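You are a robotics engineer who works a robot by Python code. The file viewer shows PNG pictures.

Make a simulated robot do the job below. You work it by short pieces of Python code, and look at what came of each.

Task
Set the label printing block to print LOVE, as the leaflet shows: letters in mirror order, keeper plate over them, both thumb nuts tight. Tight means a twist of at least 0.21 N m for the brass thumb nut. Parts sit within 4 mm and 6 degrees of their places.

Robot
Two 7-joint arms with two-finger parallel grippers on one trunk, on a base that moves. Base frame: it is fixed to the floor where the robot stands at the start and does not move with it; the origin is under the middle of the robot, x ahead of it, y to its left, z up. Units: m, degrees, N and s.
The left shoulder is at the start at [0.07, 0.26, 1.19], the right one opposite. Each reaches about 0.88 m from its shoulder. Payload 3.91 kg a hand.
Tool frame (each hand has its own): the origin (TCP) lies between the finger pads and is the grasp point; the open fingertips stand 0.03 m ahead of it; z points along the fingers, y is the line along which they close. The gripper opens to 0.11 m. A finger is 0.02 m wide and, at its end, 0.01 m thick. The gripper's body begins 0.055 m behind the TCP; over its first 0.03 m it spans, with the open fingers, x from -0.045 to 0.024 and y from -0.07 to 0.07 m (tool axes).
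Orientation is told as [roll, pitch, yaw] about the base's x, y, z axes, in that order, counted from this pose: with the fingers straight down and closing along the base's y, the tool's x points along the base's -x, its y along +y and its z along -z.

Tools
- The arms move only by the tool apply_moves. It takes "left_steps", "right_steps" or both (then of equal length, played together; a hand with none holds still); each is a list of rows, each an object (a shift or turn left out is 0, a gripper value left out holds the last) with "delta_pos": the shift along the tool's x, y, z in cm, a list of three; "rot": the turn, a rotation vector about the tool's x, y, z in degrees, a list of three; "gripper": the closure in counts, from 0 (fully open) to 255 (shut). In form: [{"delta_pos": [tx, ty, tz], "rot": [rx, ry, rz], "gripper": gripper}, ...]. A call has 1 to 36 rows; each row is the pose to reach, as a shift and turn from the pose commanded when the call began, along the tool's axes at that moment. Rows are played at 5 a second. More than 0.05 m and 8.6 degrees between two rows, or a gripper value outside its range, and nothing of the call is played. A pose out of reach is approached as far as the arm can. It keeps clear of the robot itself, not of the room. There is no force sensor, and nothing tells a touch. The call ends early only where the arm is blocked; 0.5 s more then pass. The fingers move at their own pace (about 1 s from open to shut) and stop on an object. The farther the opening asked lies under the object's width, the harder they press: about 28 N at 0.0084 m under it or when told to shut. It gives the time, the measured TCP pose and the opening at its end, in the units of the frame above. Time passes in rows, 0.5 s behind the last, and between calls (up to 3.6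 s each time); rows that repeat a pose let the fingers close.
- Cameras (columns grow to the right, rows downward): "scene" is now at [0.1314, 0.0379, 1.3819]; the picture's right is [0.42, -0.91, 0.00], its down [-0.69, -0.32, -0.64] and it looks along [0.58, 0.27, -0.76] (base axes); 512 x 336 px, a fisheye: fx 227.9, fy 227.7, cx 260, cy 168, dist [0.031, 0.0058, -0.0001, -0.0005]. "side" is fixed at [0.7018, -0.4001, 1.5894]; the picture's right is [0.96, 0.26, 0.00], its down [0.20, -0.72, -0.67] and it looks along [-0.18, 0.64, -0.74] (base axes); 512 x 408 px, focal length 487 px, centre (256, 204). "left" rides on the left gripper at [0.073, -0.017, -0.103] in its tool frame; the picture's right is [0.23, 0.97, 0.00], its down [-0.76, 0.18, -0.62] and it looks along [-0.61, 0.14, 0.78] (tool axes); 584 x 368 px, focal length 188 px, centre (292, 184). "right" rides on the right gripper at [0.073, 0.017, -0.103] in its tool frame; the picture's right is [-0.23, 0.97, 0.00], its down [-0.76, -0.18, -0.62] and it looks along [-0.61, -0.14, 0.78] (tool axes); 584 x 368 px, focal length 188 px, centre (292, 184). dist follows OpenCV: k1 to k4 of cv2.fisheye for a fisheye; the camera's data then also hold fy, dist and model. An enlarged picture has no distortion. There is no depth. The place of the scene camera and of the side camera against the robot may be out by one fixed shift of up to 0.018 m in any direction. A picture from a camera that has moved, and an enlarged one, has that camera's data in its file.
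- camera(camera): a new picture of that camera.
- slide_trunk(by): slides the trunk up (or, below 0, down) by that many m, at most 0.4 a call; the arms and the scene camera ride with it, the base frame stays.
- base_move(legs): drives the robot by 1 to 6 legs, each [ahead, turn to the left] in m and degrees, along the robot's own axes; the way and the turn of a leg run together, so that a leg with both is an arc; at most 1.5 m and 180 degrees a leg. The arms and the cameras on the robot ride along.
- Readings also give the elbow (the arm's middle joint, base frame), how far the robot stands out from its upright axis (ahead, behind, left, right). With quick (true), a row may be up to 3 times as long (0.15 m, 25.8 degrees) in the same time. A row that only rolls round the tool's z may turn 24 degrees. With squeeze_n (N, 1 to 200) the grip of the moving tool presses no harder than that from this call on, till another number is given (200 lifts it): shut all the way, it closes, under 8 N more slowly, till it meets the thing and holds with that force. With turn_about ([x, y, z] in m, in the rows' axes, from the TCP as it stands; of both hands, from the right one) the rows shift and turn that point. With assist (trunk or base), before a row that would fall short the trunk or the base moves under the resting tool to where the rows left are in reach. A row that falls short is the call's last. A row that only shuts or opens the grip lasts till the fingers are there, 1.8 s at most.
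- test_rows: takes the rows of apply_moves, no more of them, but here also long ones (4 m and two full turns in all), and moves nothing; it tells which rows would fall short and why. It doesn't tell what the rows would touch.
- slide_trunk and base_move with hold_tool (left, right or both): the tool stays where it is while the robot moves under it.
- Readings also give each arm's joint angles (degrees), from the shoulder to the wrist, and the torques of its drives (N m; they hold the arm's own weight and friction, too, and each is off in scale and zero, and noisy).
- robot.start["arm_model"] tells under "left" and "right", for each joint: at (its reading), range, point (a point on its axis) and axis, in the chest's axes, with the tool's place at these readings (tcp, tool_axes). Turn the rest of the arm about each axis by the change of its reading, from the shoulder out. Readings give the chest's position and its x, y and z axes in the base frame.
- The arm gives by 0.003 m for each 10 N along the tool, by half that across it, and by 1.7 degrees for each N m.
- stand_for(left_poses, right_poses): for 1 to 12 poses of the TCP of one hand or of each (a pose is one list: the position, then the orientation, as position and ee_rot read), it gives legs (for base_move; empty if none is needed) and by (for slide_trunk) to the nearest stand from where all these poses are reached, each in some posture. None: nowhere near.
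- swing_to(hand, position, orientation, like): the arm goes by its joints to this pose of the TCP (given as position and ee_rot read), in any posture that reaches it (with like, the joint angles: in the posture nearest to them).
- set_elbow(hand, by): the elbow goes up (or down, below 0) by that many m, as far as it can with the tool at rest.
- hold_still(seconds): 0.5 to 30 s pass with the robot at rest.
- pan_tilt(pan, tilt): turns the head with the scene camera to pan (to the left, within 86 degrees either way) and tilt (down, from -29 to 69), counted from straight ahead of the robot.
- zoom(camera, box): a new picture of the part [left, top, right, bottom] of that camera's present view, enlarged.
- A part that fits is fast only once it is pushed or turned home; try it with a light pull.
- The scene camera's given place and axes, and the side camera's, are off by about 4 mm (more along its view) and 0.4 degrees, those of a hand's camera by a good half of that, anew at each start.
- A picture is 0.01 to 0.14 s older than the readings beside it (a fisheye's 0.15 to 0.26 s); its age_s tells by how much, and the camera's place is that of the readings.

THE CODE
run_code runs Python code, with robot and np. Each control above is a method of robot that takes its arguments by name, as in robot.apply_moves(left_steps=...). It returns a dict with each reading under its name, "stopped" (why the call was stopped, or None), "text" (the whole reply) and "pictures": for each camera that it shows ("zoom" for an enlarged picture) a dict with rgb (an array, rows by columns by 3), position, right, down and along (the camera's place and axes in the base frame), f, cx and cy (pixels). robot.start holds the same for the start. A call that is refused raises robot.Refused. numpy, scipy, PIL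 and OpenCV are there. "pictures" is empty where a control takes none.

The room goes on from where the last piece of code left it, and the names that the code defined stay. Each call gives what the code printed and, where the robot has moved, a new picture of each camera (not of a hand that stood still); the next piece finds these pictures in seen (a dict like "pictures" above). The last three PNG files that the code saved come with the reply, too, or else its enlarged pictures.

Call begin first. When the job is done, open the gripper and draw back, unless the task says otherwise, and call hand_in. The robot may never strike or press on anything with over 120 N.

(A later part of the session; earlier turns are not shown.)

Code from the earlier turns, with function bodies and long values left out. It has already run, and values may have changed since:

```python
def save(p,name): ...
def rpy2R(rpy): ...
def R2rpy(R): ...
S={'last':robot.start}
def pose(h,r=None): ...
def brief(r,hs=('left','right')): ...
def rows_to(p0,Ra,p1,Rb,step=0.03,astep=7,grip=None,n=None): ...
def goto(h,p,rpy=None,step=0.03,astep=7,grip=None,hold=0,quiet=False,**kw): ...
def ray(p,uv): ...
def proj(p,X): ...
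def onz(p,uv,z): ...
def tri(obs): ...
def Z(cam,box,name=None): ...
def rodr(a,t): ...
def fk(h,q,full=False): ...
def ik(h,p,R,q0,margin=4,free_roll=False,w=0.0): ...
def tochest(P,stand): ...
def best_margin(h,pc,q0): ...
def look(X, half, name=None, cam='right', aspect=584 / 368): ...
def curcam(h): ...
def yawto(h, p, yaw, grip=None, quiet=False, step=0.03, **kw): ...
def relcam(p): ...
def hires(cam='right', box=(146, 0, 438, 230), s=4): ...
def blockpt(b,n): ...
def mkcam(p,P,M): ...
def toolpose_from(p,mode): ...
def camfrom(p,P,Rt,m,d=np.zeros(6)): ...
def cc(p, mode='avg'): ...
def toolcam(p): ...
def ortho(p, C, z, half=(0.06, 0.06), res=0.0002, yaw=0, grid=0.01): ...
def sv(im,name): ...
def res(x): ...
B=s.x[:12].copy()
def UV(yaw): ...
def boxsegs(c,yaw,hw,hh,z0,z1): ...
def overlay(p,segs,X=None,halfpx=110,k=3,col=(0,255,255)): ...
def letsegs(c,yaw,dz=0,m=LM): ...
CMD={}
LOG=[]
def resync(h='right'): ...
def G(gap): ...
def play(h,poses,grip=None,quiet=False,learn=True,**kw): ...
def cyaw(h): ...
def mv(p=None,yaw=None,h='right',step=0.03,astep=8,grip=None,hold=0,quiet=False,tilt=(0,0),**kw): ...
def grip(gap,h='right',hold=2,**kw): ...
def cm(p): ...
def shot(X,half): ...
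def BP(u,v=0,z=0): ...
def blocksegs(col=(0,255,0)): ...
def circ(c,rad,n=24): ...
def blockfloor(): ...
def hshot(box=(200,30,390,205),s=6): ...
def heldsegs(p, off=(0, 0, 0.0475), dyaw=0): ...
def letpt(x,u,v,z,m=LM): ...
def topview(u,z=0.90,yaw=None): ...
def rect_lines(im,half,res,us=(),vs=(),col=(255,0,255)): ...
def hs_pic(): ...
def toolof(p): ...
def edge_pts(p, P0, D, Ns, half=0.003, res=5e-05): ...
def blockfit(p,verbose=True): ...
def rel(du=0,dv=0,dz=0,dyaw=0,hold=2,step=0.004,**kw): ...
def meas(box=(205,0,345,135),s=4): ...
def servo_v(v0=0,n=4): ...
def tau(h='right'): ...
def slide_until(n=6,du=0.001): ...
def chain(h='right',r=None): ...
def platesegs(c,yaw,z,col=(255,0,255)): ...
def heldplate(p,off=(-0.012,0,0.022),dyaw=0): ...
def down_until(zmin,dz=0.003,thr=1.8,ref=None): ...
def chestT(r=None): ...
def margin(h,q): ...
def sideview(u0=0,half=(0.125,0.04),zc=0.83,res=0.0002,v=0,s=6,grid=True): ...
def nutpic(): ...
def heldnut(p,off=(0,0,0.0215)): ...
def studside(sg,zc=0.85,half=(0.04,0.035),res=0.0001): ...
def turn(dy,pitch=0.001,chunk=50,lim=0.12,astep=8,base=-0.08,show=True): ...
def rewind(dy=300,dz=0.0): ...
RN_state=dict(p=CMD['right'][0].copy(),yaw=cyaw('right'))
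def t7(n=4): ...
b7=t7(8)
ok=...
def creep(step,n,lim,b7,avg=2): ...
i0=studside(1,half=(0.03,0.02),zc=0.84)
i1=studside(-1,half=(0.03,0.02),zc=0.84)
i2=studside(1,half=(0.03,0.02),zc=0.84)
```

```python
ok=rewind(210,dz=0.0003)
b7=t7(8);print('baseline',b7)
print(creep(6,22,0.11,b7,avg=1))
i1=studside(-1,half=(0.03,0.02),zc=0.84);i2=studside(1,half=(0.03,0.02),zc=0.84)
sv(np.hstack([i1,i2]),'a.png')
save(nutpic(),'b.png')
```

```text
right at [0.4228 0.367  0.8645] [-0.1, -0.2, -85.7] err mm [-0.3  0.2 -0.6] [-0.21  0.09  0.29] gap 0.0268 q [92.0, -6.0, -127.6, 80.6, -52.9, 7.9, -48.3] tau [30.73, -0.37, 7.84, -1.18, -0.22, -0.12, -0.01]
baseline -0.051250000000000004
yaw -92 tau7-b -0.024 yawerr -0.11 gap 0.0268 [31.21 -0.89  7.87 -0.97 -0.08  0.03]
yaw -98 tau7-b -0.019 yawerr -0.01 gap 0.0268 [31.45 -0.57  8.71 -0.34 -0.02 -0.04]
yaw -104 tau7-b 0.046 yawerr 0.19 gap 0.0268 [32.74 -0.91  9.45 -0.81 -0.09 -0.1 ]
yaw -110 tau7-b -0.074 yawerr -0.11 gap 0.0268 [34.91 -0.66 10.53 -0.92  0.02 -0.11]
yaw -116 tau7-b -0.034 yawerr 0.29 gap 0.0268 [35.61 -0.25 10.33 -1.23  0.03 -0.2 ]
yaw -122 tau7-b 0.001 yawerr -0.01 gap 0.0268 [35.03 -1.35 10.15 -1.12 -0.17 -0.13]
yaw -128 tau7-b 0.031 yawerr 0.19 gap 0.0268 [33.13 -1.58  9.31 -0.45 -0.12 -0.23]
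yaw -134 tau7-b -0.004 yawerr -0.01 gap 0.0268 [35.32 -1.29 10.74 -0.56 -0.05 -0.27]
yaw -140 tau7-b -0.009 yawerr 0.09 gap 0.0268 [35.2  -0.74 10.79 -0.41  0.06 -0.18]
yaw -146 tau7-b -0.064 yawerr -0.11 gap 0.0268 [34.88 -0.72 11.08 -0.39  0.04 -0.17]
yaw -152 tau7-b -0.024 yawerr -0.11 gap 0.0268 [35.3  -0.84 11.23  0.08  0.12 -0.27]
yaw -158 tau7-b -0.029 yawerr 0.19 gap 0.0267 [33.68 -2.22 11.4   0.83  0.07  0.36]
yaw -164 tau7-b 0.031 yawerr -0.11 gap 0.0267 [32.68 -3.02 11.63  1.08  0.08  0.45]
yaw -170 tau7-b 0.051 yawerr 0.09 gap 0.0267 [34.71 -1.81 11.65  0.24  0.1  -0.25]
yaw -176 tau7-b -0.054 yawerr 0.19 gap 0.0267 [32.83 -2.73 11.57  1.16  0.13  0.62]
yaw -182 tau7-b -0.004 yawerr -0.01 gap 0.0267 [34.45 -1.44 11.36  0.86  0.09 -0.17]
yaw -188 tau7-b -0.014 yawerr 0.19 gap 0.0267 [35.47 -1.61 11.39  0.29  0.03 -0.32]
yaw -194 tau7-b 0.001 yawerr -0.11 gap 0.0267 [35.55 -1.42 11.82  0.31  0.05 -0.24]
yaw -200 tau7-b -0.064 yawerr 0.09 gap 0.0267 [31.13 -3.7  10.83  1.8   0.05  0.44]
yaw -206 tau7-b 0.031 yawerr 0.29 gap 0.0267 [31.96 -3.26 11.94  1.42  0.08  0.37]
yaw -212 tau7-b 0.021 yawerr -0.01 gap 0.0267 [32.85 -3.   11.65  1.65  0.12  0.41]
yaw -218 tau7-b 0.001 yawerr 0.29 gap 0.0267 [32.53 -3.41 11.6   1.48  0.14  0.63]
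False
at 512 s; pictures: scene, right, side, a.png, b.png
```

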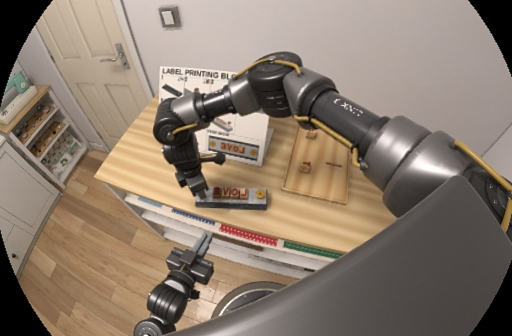

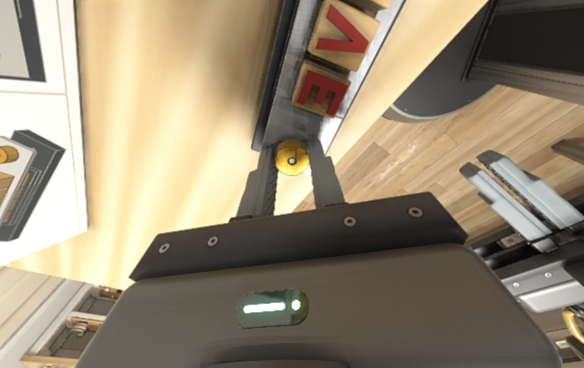

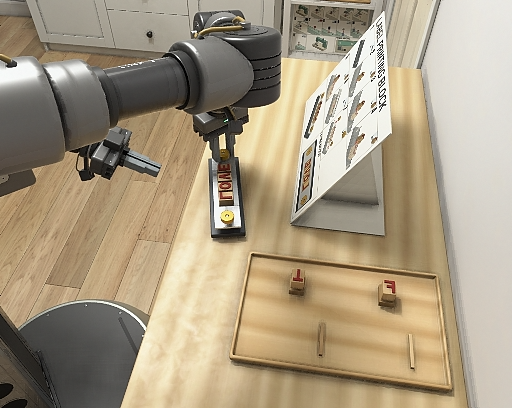

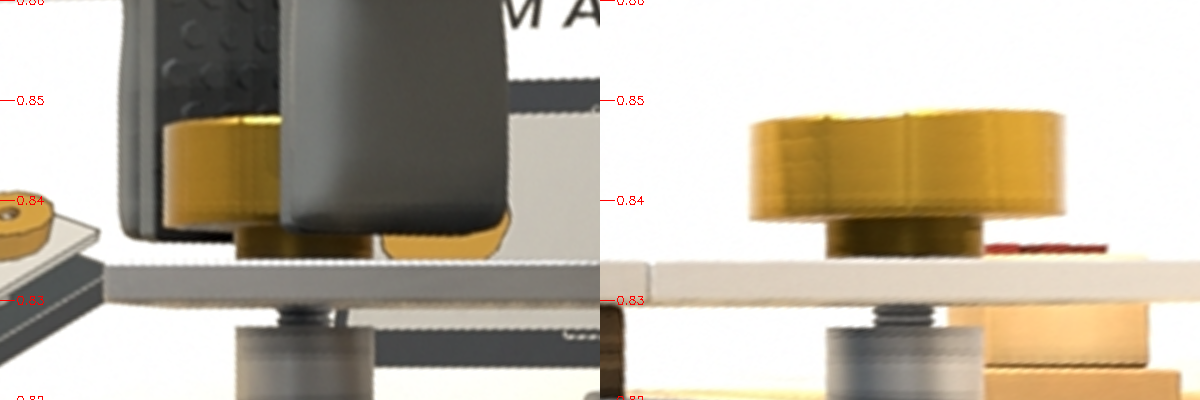

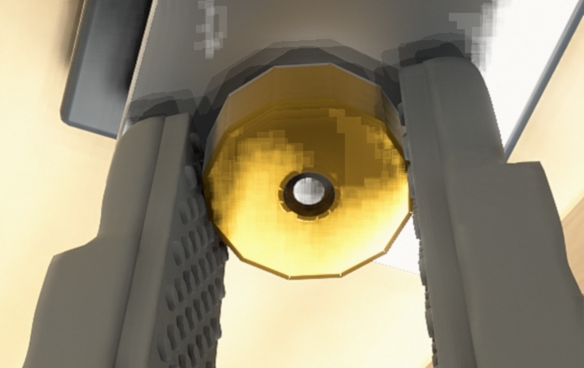

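```python
def nuttop(zt=0.8455):
    p=nutpic();P_,R_=toolof(p);return ortho(p,P_,zt,half=(0.02,0.02),res=0.0001,yaw=R2rpy(R_)[2],grid=0.005)[0]
ims=[nuttop()]
for k in range(2):
    creep(6,2,0.11,b7,avg=2);ims.append(nuttop())
sv(np.hstack(ims),'a.png')
```

```text
yaw -224 tau7-b -0.035 yawerr -0.01 gap 0.0267 [34.69 -1.81 11.54  0.39  0.03 -0.13]
yaw -230 tau7-b -0.022 yawerr 0.19 gap 0.0267 [34.88 -1.88 11.32  0.51 -0.04 -0.2 ]
yaw -236 tau7-b -0.012 yawerr 0.19 gap 0.0267 [32.7  -3.07 11.79  1.37  0.13  0.42]
yaw -242 tau7-b -0.005 yawerr -0.01 gap 0.0267 [32.8  -3.13 11.77  1.68  0.15  0.49]
at 519 s; pictures: scene, right, side, a.png
```

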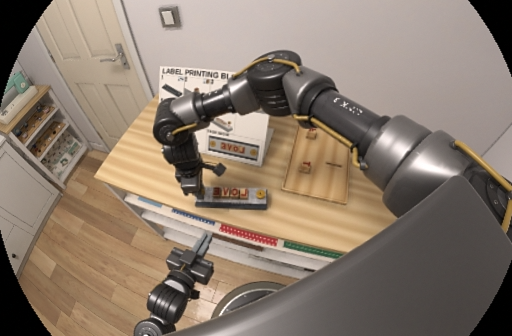

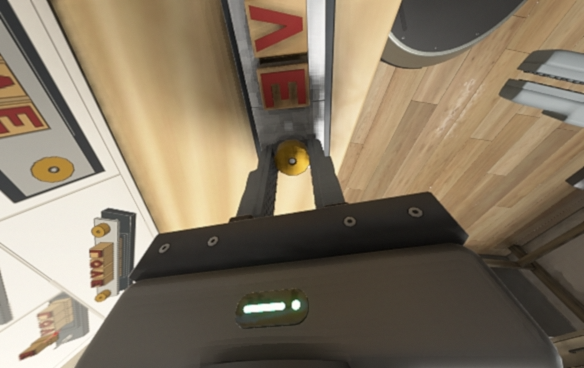

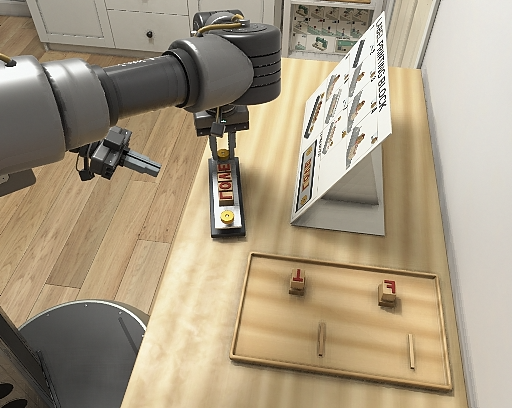

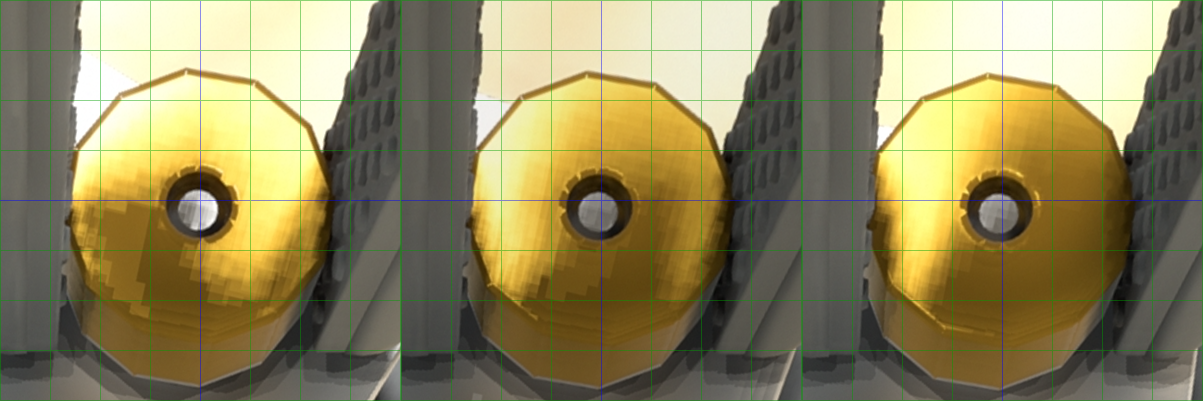

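```python
def both(): return np.hstack([studside(-1,half=(0.02,0.016),zc=0.837,res=0.00005),studside(1,half=(0.02,0.016),zc=0.837,res=0.00005)])
i0=both()
print(creep(6,10,0.13,-0.06,avg=2))
i1=both()
sv(np.vstack([i0,i1]),'a.png')
print(LOG[-1])
```

```text
yaw -248 tau7-b -0.020 yawerr 0.29 gap 0.0267 [33.   -3.18 11.68  1.61  0.1   0.46]
yaw -254 tau7-b 0.030 yawerr 0.09 gap 0.0267 [31.61 -2.47 11.14  1.49 -0.34  0.74]
yaw -260 tau7-b -0.017 yawerr 0.29 gap 0.0267 [34.57 -2.06 11.91  0.12  0.1  -0.06]
yaw -266 tau7-b -0.030 yawerr -0.11 gap 0.0267 [35.03 -2.27 11.24  0.52 -0.07 -0.17]
yaw -272 tau7-b -0.007 yawerr -0.11 gap 0.0267 [32.98 -3.09 11.91  1.48  0.11  0.53]
yaw -278 tau7-b 0.013 yawerr 0.29 gap 0.0264 [36.49 -1.84 12.54  0.51 -0.01 -0.07]
yaw -284 tau7-b -0.003 yawerr 0.09 gap 0.0264 [34.51 -2.55 12.84  1.57  0.17  0.35]
yaw -290 tau7-b -0.023 yawerr 0.29 gap 0.0262 [34.95 -0.63 11.12  0.93 -0.59  0.17]
yaw -296 tau7-b -0.017 yawerr -0.01 gap 0.0262 [36.28 -2.37 12.19  0.44  0.   -0.12]
yaw -302 tau7-b -0.023 yawerr 0.29 gap 0.0262 [34.09 -1.39 10.44  0.58 -0.64 -0.03]
False
('right', array([0.4231, 0.3668, 0.8645]), array([ 0.0003, -0.0005,  0.001 ]), array([-0.2548,  0.1583,  0.29  ]))
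at 537 s; pictures: scene, right, side, a.png
```

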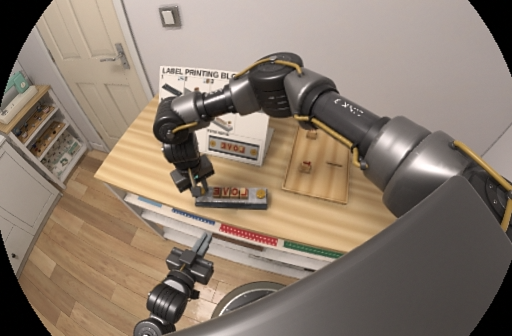

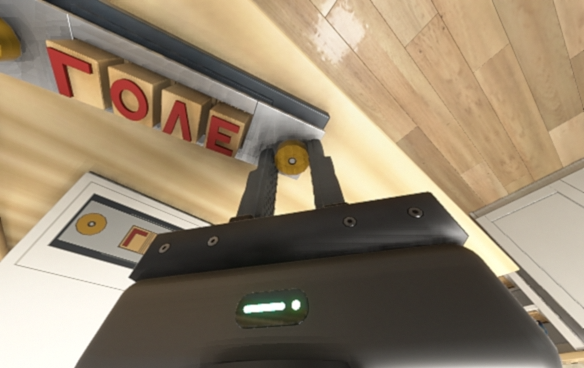

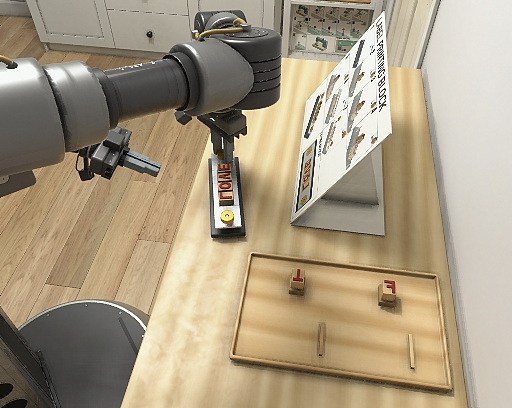

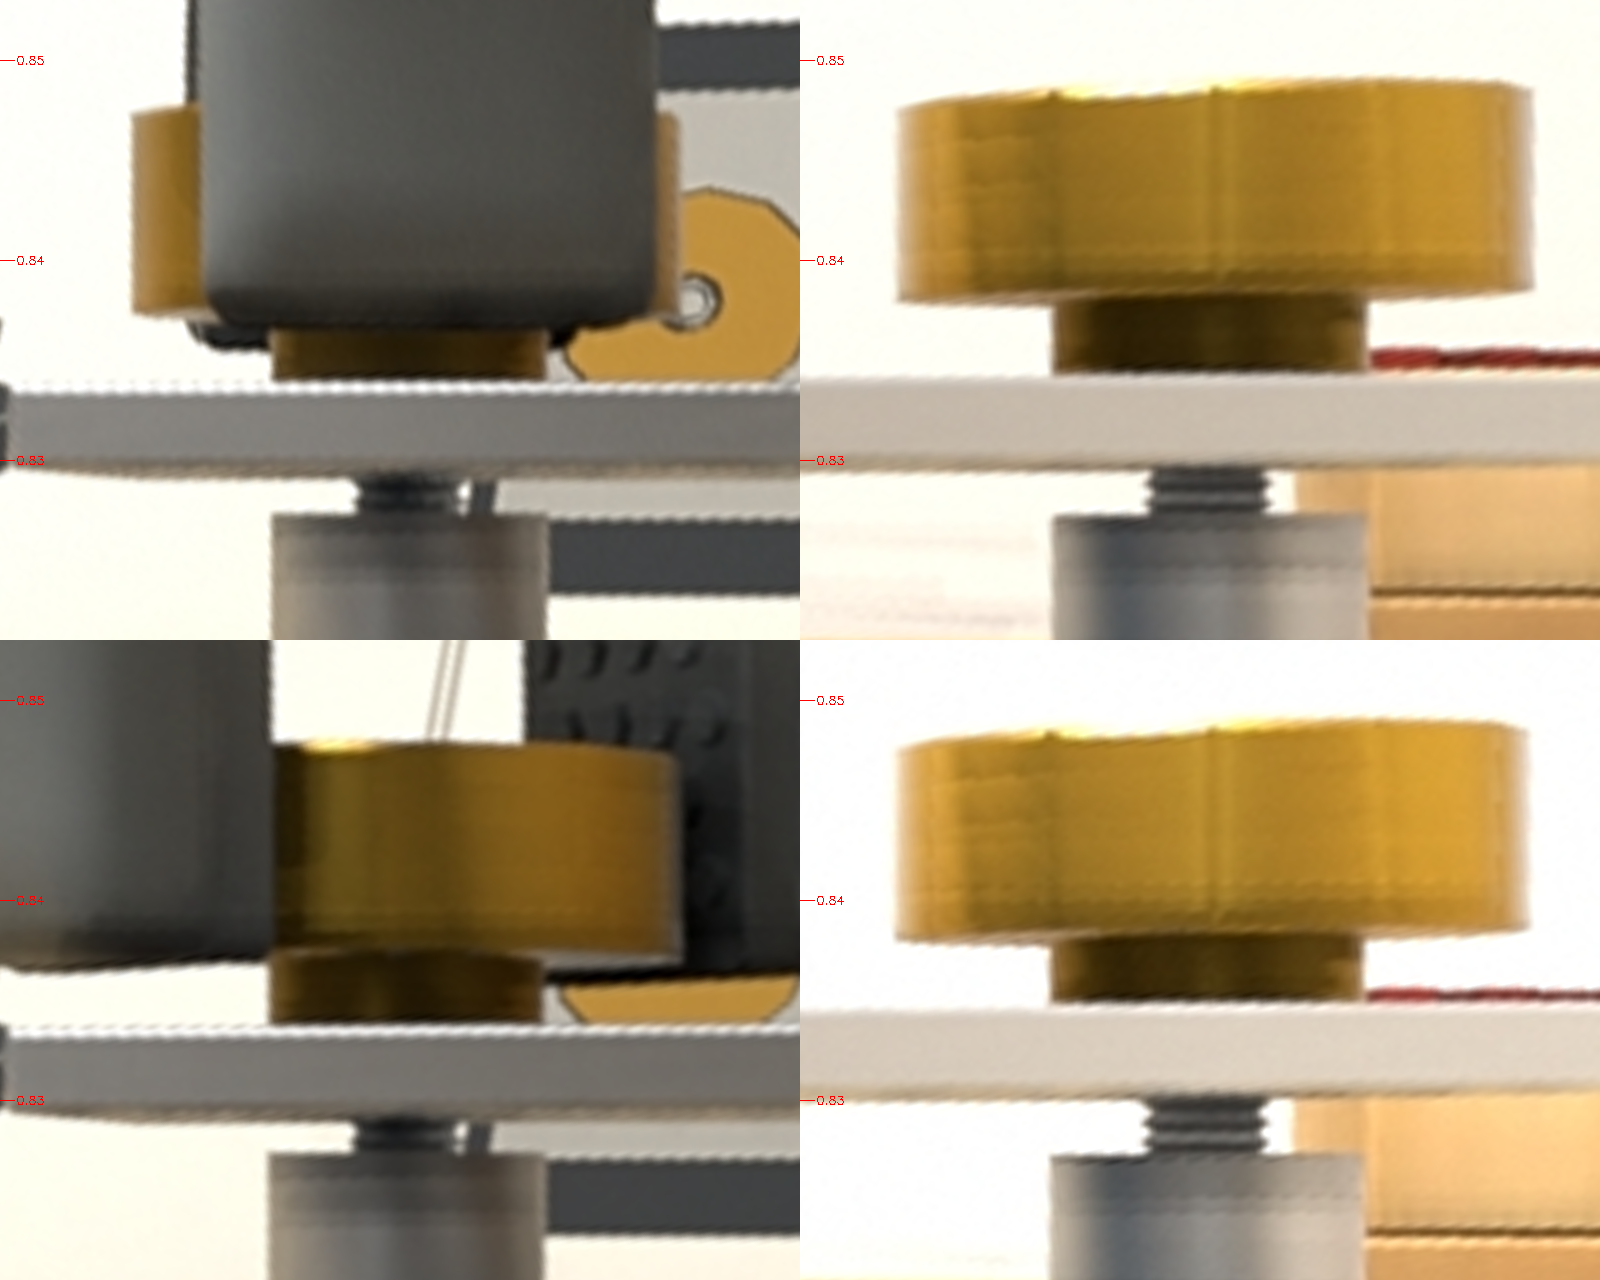

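```python
turn(62,chunk=31,lim=0.2,astep=4)
i0=both()
LN_state=dict(p=CMD['right'][0].copy(),yaw=cyaw('right'))
grip(0.038,hold=2,learn=False,quiet=True)
mv(CMD['right'][0]+[0,0,0.045],step=0.012,learn=False,quiet=True)
pr=RN_state['p']+0.0006*UV(B[2])[0]
mv([pr[0],pr[1],0.91],-60,learn=False,quiet=True)
mv(None,0,learn=False,quiet=True)
mv([pr[0],pr[1],0.8652],step=0.01,hold=2,learn=False)
sv(nuttop(),'b.png')
i1=both()
sv(np.vstack([i0,i1]),'a.png')
```

```text
yaw -271 q7 127 err u 0.3 v 0.1 z 1.4 yawerr 0.19 gap 0.0252 [32.94 -1.68 10.49  0.96 -0.38  0.48 -0.13]
yaw -240 q7 99 err u -0.4 v -1.1 z 0.4 yawerr -0.11 gap 0.0252 [32.83 -2.75 11.23  1.23  0.18  0.54 -0.16]
right at [0.4874 0.1922 0.8677] [-0.1, 0.0, 0.0] err mm [-0.3  0.3  2.5] [-0.1  0.   0. ] gap 0.0384 q [92.1, 20.8, -126.7, 114.1, -55.8, -12.0, -133.5] tau [27.48, -0.56, 8.48, 1.58, -0.07, -0.01, -0.05]
at 553 s; pictures: scene, right, side, b.png, a.png
```

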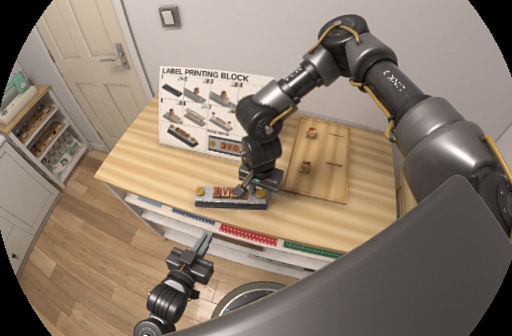

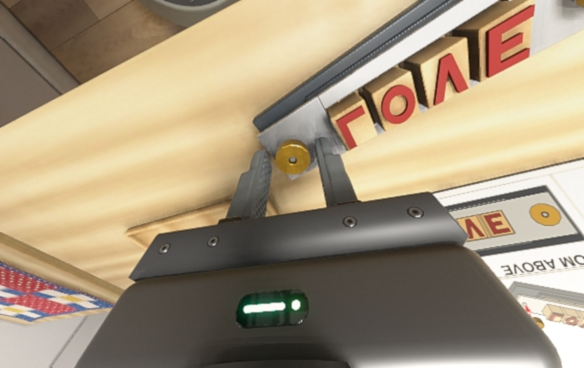

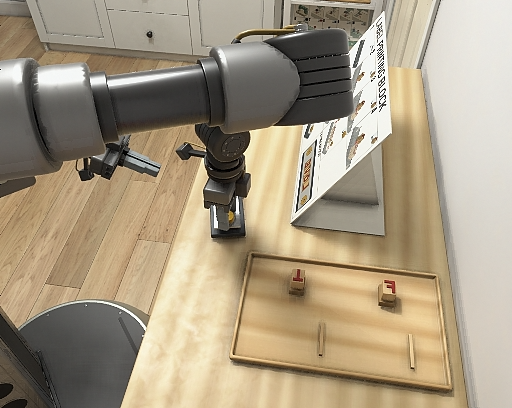

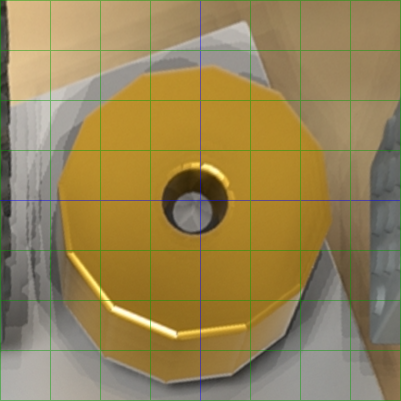

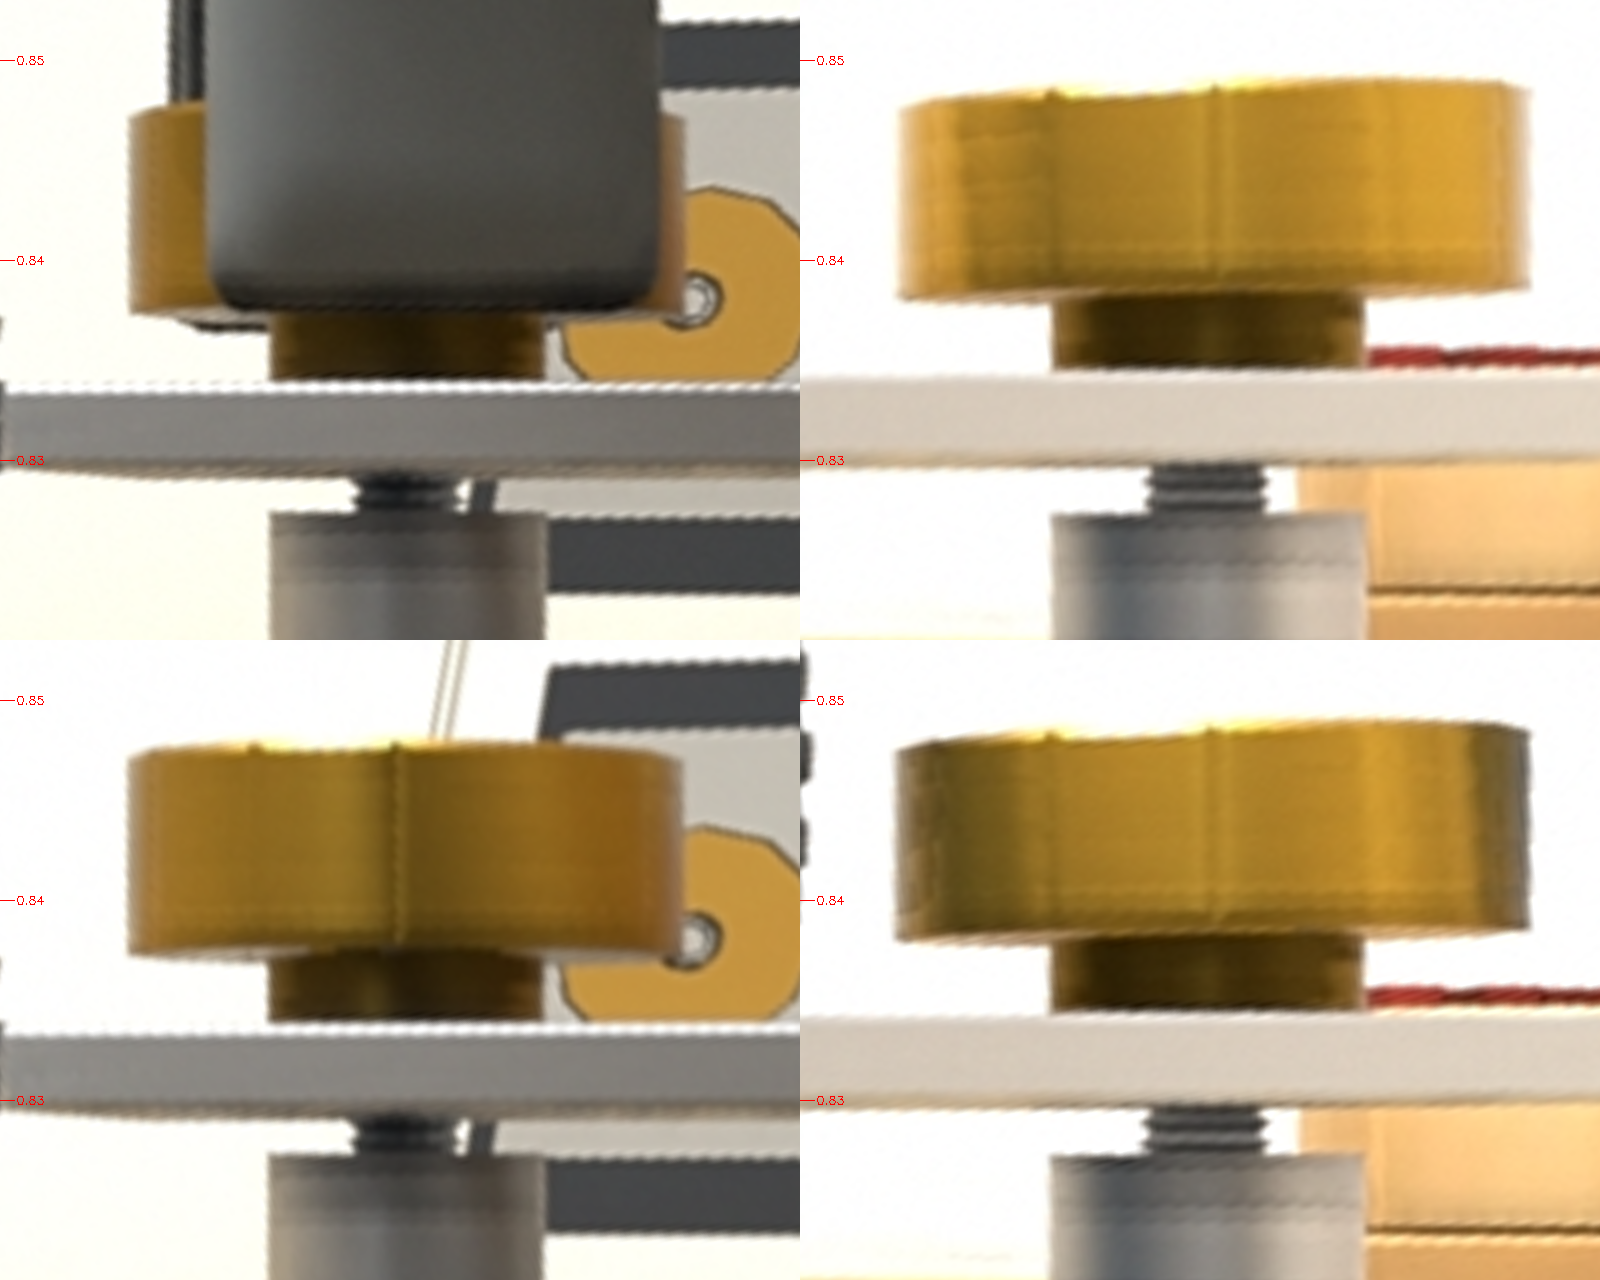

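```python
mv(CMD['right'][0]+[0,0.0003,-0.0012],7.4,hold=2,learn=False)
grip(0,hold=4,learn=False)
b7=t7(6);print('baseline',b7)
ok=turn(-240,chunk=40,lim=0.13,base=-0.07)
if ok: print(creep(6,10,0.10,-0.07,avg=2))
sv(both(),'a.png');sv(nuttop(),'b.png')
```

```text
right at [0.487  0.1907 0.8655] [-0.1, 0.0, 7.6] err mm [-0.7 -1.5  1.5] [-0.1  -0.01  0.2 ] gap 0.0384 q [92.2, 20.5, -127.3, 114.0, -55.3, -12.0, -141.1] tau [28.31, -1.37, 8.1, 1.37, -0.12, 0.15, -0.08]
right at [0.487  0.1911 0.8655] [0.0, 0.0, 7.6] err mm [-0.7 -1.1  1.5] [0.  0.  0.2] gap 0.0273 q [92.2, 20.5, -127.2, 113.9, -55.2, -12.0, -141.2] tau [26.88, -0.39, 7.2, 1.61, -0.27, 0.28, -0.07]
baseline -0.08333333333333333
yaw -33 q7 -102 err u 0.8 v -1.0 z 1.5 yawerr 0.00 gap 0.0273 [26.71  0.    7.9   1.51 -0.48  0.05 -0.06]
yaw -73 q7 -62 err u 0.9 v -1.0 z 1.5 yawerr -0.10 gap 0.0273 [26.18  0.48  7.45  1.61 -0.64  0.1  -0.07]
yaw -113 q7 -23 err u 0.9 v -1.0 z 1.4 yawerr -0.20 gap 0.0273 [25.74  0.18  8.34  1.5   0.02  0.07 -0.12]
yaw -153 q7 17 err u 0.8 v -1.0 z 1.4 yawerr -0.20 gap 0.0273 [26.23  0.84  8.27  2.03 -0.47  0.   -0.14]
yaw -193 q7 56 err u -0.1 v -1.1 z 2.5 yawerr 0.10 gap 0.0273 [26.14  0.05  9.29  1.51 -0.26  0.18 -0.04]
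yaw -233 q7 96 err u -0.1 v -1.1 z 2.5 yawerr -0.00 gap 0.0273 [26.56 -0.52  9.38  1.72 -0.25 -0.09 -0.13]
yaw -239 tau7-b -0.013 yawerr 0.10 gap 0.0273 [26.69 -0.38  9.12  1.67 -0.13  0.01]
yaw -245 tau7-b -0.003 yawerr 0.10 gap 0.0273 [26.43  0.62  8.18  2.02 -0.62  0.3 ]
yaw -251 tau7-b -0.050 yawerr -0.00 gap 0.0273 [25.51  0.73  7.95  1.78 -0.58  0.44]
yaw -257 tau7-b -0.027 yawerr 0.10 gap 0.0273 [26.24  0.28  7.58  1.85 -0.56  0.45]
yaw -263 tau7-b -0.017 yawerr 0.20 gap 0.0273 [26.99 -0.22  9.25  1.85 -0.04  0.04]
yaw -269 tau7-b 0.003 yawerr -0.10 gap 0.0273 [26.7  -0.12  9.24  1.72 -0.09  0.03]
yaw -275 tau7-b -0.007 yawerr 0.10 gap 0.0273 [26.65 -0.38  9.3   1.5  -0.01  0.08]
yaw -281 tau7-b 0.027 yawerr -0.10 gap 0.0273 [27.12 -0.81  9.32  1.79 -0.09  0.04]
yaw -287 tau7-b 0.027 yawerr 0.20 gap 0.0273 [26.43  0.47  7.7   1.86 -0.62  0.27]
yaw -293 tau7-b 0.010 yawerr -0.20 gap 0.0273 [27.22 -0.78  9.09  1.83 -0.07  0.04]
False
at 583 s; pictures: scene, right, side, a.png, b.png
```

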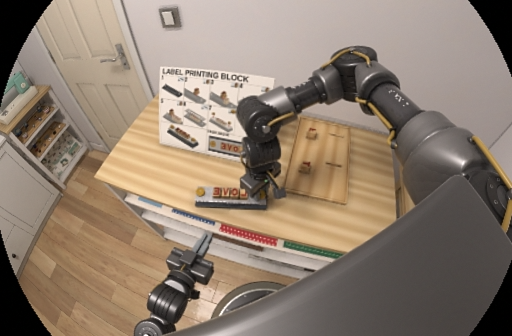

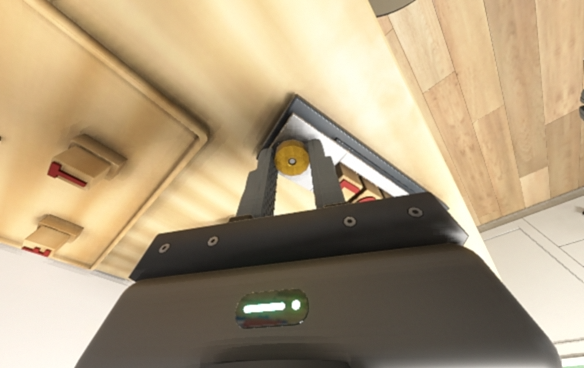

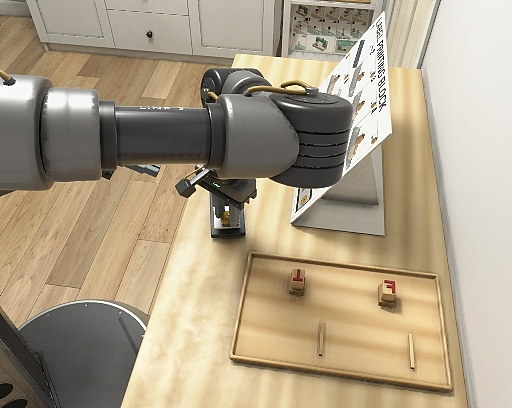

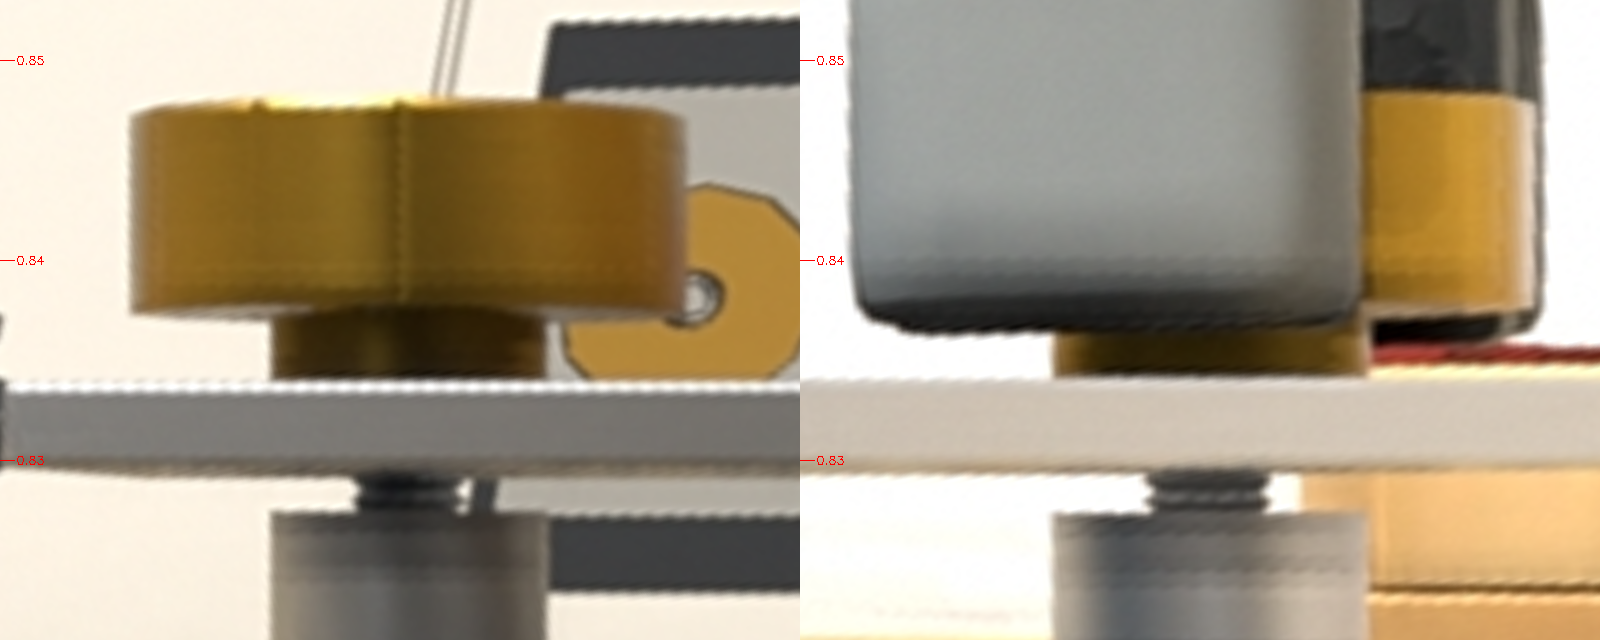

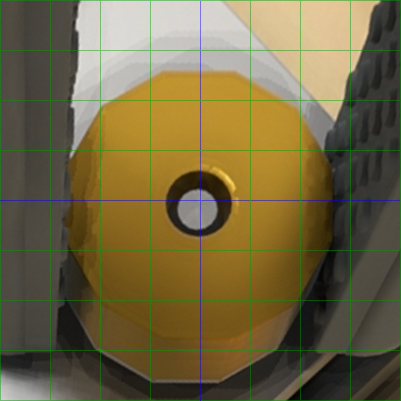

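```python
ok=rewind(210,dz=0.0012)
b7=t7(6);print('baseline',b7)
print(creep(5,24,0.12,-0.075,avg=2))
sv(both(),'a.png');sv(nuttop(),'b.png')
```

```text
right at [0.4878 0.192  0.8654] [-0.1, -0.1, -82.5] err mm [ 0.1 -0.2  1. ] [-0.11  0.09  0.1 ] gap 0.026 q [92.1, 20.6, -126.8, 114.0, -55.7, -11.9, -51.1] tau [27.18, -1.2, 7.95, 1.76, -0.16, -0.01, -0.06]
baseline -0.1416666666666667
yaw -88 tau7-b -0.005 yawerr -0.00 gap 0.0251 [27.62 -0.85  8.29  1.29 -0.1   0.01]
yaw -93 tau7-b 0.058 yawerr 0.30 gap 0.0251 [27.95 -1.76  9.5   0.94  0.43 -0.22]
yaw -98 tau7-b 0.022 yawerr 0.10 gap 0.0251 [28.81 -0.93  9.26  0.56  0.14 -0.52]
yaw -103 tau7-b 0.022 yawerr 0.30 gap 0.0251 [27.93 -1.33  9.23  0.08  0.24 -0.65]
yaw -108 tau7-b 0.028 yawerr 0.10 gap 0.0251 [27.93 -0.64  8.3   0.23 -0.08 -0.44]
yaw -113 tau7-b 0.048 yawerr 0.20 gap 0.0251 [29.2  -0.61  9.56  0.24  0.15 -0.73]
yaw -118 tau7-b 0.048 yawerr 0.10 gap 0.0251 [28.85 -0.64  8.58  0.62 -0.18 -0.48]
yaw -123 tau7-b 0.048 yawerr 0.30 gap 0.0251 [28.54 -0.47  9.17  0.68 -0.08 -0.44]
yaw -128 tau7-b 0.028 yawerr -0.00 gap 0.0251 [28.82 -1.33  9.64  0.5   0.19 -0.62]
yaw -133 tau7-b -0.025 yawerr 0.30 gap 0.0251 [29.1  -0.5  10.29  0.45  0.26 -0.62]
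yaw -138 tau7-b 0.045 yawerr 0.10 gap 0.0251 [28.71 -0.26  8.73  0.55 -0.13 -0.35]
yaw -143 tau7-b 0.008 yawerr 0.10 gap 0.0251 [28.79 -0.22  9.18  0.62 -0.12 -0.47]
yaw -148 tau7-b 0.005 yawerr 0.30 gap 0.0251 [27.38 -0.25  8.02  0.53 -0.18 -0.45]
yaw -153 tau7-b 0.052 yawerr 0.30 gap 0.0251 [28.03 -0.29  8.63  1.06 -0.26 -0.37]
yaw -158 tau7-b 0.042 yawerr -0.00 gap 0.0251 [28.75 -1.    8.62  0.64 -0.42 -0.34]
yaw -163 tau7-b 0.038 yawerr 0.20 gap 0.0251 [29.15  0.3   8.46  0.43 -0.33 -0.43]
yaw -168 tau7-b 0.008 yawerr 0.30 gap 0.0251 [27.37 -0.59  8.72  1.52 -0.1   0.02]
yaw -173 tau7-b 0.085 yawerr 0.20 gap 0.0251 [26.5   0.05  7.02  1.82 -0.59  0.2 ]
yaw -178 tau7-b 0.005 yawerr -0.10 gap 0.0251 [26.7   0.25  7.45  1.53 -0.67  0.17]
yaw -183 tau7-b 0.032 yawerr 0.10 gap 0.0251 [27.98  1.36  7.67  0.86 -0.69 -0.13]
yaw -188 tau7-b 0.085 yawerr 0.20 gap 0.0251 [26.38  0.39  7.26  1.3  -0.73  0.23]
yaw -193 tau7-b 0.042 yawerr 0.30 gap 0.0251 [27.23  0.77  7.25  1.05 -0.92 -0.03]
yaw -198 tau7-b 0.048 yawerr 0.10 gap 0.0251 [27.54  0.55  7.36  1.12 -0.7  -0.09]
yaw -203 tau7-b 0.098 yawerr 0.40 gap 0.0251 [26.5   0.27  7.54  1.84 -0.65  0.19]
False
at 637 s; pictures: scene, right, side, a.png, b.png
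```

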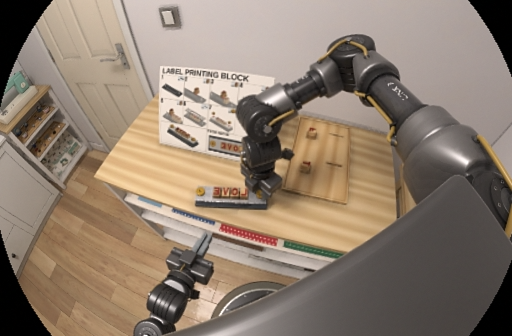

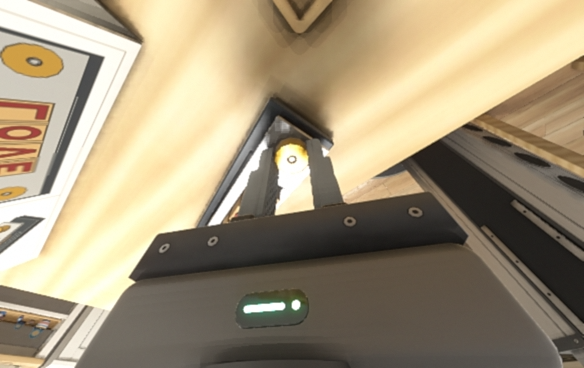

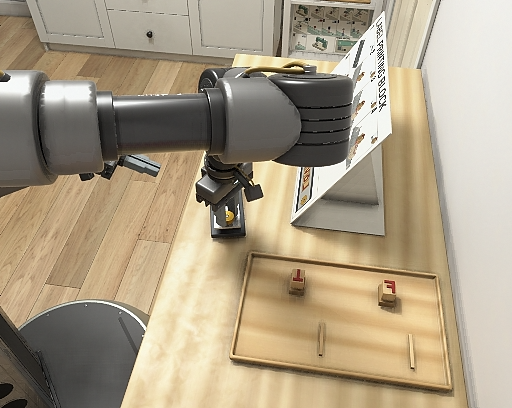

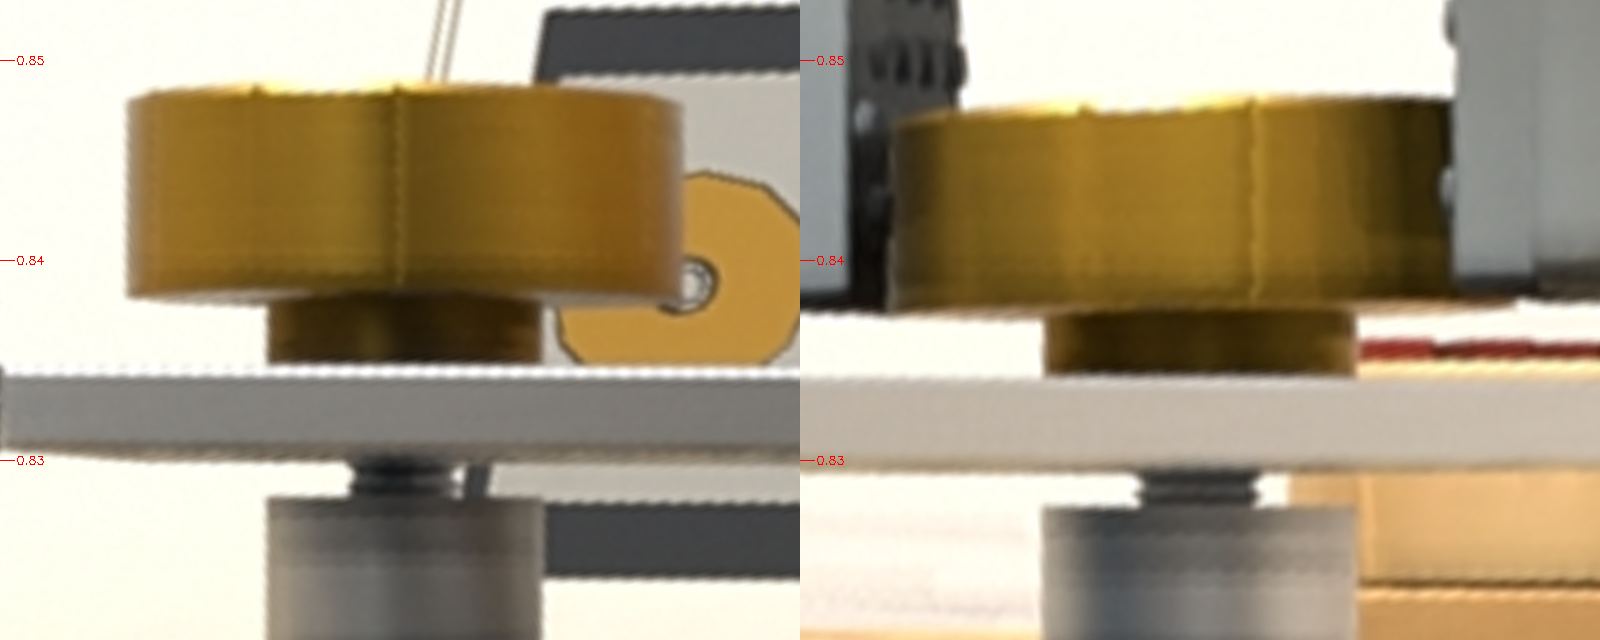

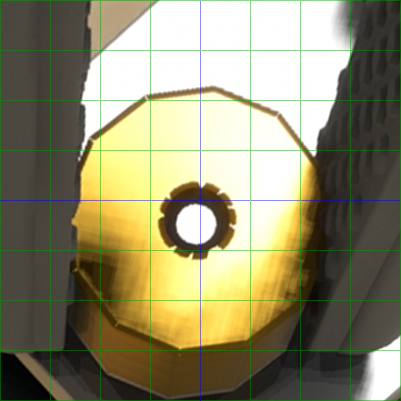

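```python
grip(0.037,hold=2,learn=False,quiet=True)
mv(CMD['right'][0]+[0,0,-0.002],cyaw('right')+180+8,learn=False,hold=2)
i0=both();n0=nuttop(0.8445)
sv(i0,'a.png');sv(n0,'b.png');print(S['last']['chest position'])
```

```text
right at [0.4871 0.1922 0.8645] [0.0, -0.1, -14.4] err mm [-0.6  0.   2.5] [-0.03 -0.1   0.2 ] gap 0.0371 q [90.9, 21.2, -125.3, 113.7, -57.2, -12.6, -119.7] tau [27.6, -0.5, 8.25, 1.51, -0.03, 0.15, -0.05]
[0.0688, 0.001, 1.2721]
at 643 s; pictures: scene, right, side, a.png, b.png
```

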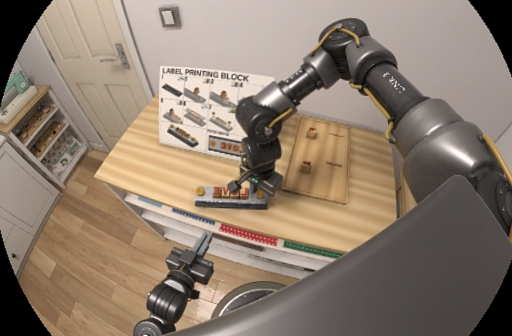

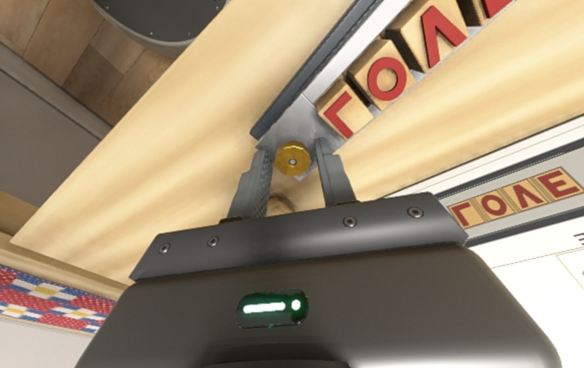

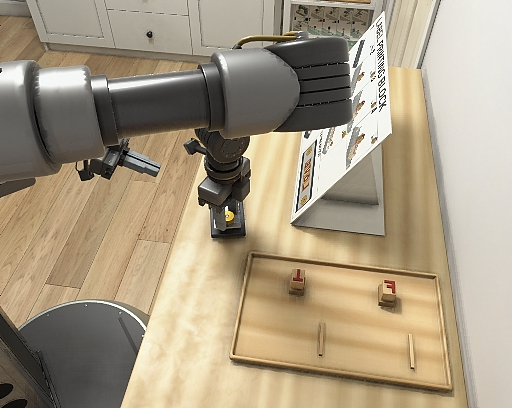

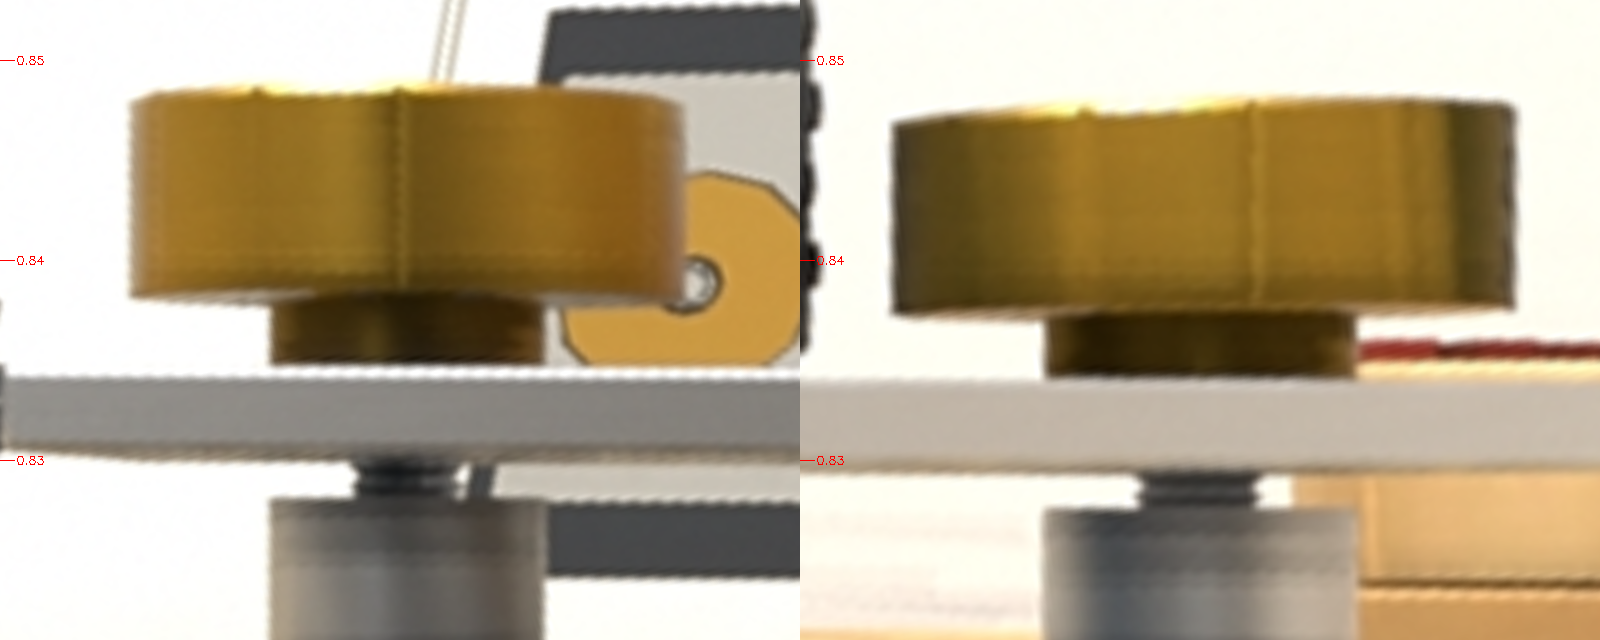

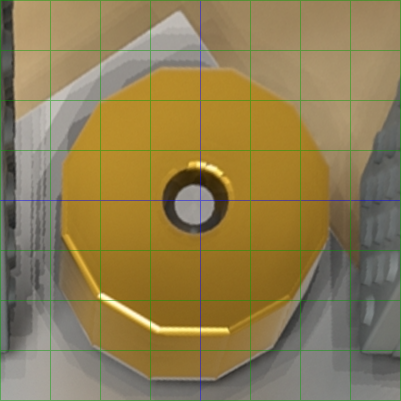

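```python
mv(CMD['right'][0]+[0,0.0004,-0.0004],learn=False,hold=2)
bo=t7(8);print('open baseline',bo)
grip(0,hold=4,learn=False)
rel(dz=-0.0004,quiet=True)
print(creep(5,20,0.17,bo,avg=3))
sv(both(),'a.png');sv(nuttop(0.8445),'b.png')
```

```text
right at [0.4875 0.1924 0.8643] [0.0, -0.1, -14.6] err mm [-0.2 -0.2  2.7] [-0.03 -0.1  -0.  ] gap 0.0371 q [90.9, 21.2, -125.3, 113.7, -57.2, -12.6, -119.6] tau [27.08, -0.37, 8.45, 1.44, -0.05, 0.08, -0.02]
open baseline -0.0775
right at [0.4875 0.1925 0.8642] [0.0, -0.1, -14.6] err mm [-0.2 -0.1  2.6] [-0.03 -0.1  -0.  ] gap 0.0259 q [90.8, 21.2, -125.3, 113.6, -57.2, -12.6, -119.6] tau [27.05, -0.9, 8.44, 1.18, -0.04, 0.27, -0.13]
yaw -20 tau7-b 0.052 yawerr 0.20 gap 0.0254 [26.14 -0.83  7.98  1.04  0.09  0.04]
yaw -25 tau7-b 0.062 yawerr 0.20 gap 0.0254 [25.14 -1.37  8.1   1.72  0.25  0.42]
yaw -30 tau7-b 0.042 yawerr 0.10 gap 0.0254 [25.3  -1.96  9.    2.02  0.58  0.24]
yaw -35 tau7-b 0.043 yawerr 0.30 gap 0.0254 [24.59 -1.29  7.8   2.24  0.29  0.51]
yaw -40 tau7-b 0.037 yawerr 0.10 gap 0.0254 [27.39 -0.64  8.58  1.37 -0.02 -0.01]
yaw -45 tau7-b 0.062 yawerr -0.00 gap 0.0254 [27.31 -0.69  8.61  1.19 -0.06  0.01]
yaw -50 tau7-b 0.030 yawerr -0.00 gap 0.0254 [27.49 -0.77  8.91  1.23 -0.03  0.04]
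yaw -55 tau7-b 0.042 yawerr 0.30 gap 0.0254 [27.19 -0.65  8.76  1.64 -0.02  0.03]
yaw -60 tau7-b 0.040 yawerr 0.20 gap 0.0254 [27.41 -0.75  8.82  1.25 -0.01  0.01]
yaw -65 tau7-b 0.068 yawerr 0.50 gap 0.0254 [26.64 -1.58  9.36  1.12  0.54 -0.12]
yaw -70 tau7-b 0.075 yawerr -0.00 gap 0.0254 [25.76 -1.13  8.29  1.62  0.07  0.03]
yaw -75 tau7-b 0.052 yawerr 0.10 gap 0.0254 [25.77 -1.05  8.35  1.64  0.11  0.06]
yaw -80 tau7-b 0.085 yawerr 0.20 gap 0.0254 [26.51 -1.91 10.21  1.95  0.6   0.16]
yaw -85 tau7-b 0.087 yawerr -0.00 gap 0.0254 [27.27 -0.48  8.72  1.71 -0.08 -0.06]
yaw -90 tau7-b 0.098 yawerr -0.00 gap 0.0254 [25.52 -1.01  8.6   2.22  0.15  0.51]
yaw -95 tau7-b 0.077 yawerr 0.10 gap 0.0254 [27.1  -0.72  9.07  1.6   0.    0.02]
yaw -100 tau7-b 0.087 yawerr 0.10 gap 0.0254 [26.9  -0.49  8.8   1.63 -0.11  0.05]
yaw -105 tau7-b 0.110 yawerr 0.20 gap 0.0254 [26.97 -0.65  8.98  1.86 -0.09  0.01]
yaw -110 tau7-b 0.100 yawerr 0.10 gap 0.0254 [26.73 -1.31  9.7   1.49  0.52 -0.23]
yaw -115 tau7-b 0.087 yawerr 0.40 gap 0.0254 [27.36 -0.2   8.91  1.77 -0.12  0.05]
False
at 695 s; pictures: scene, right, side, a.png, b.png
```

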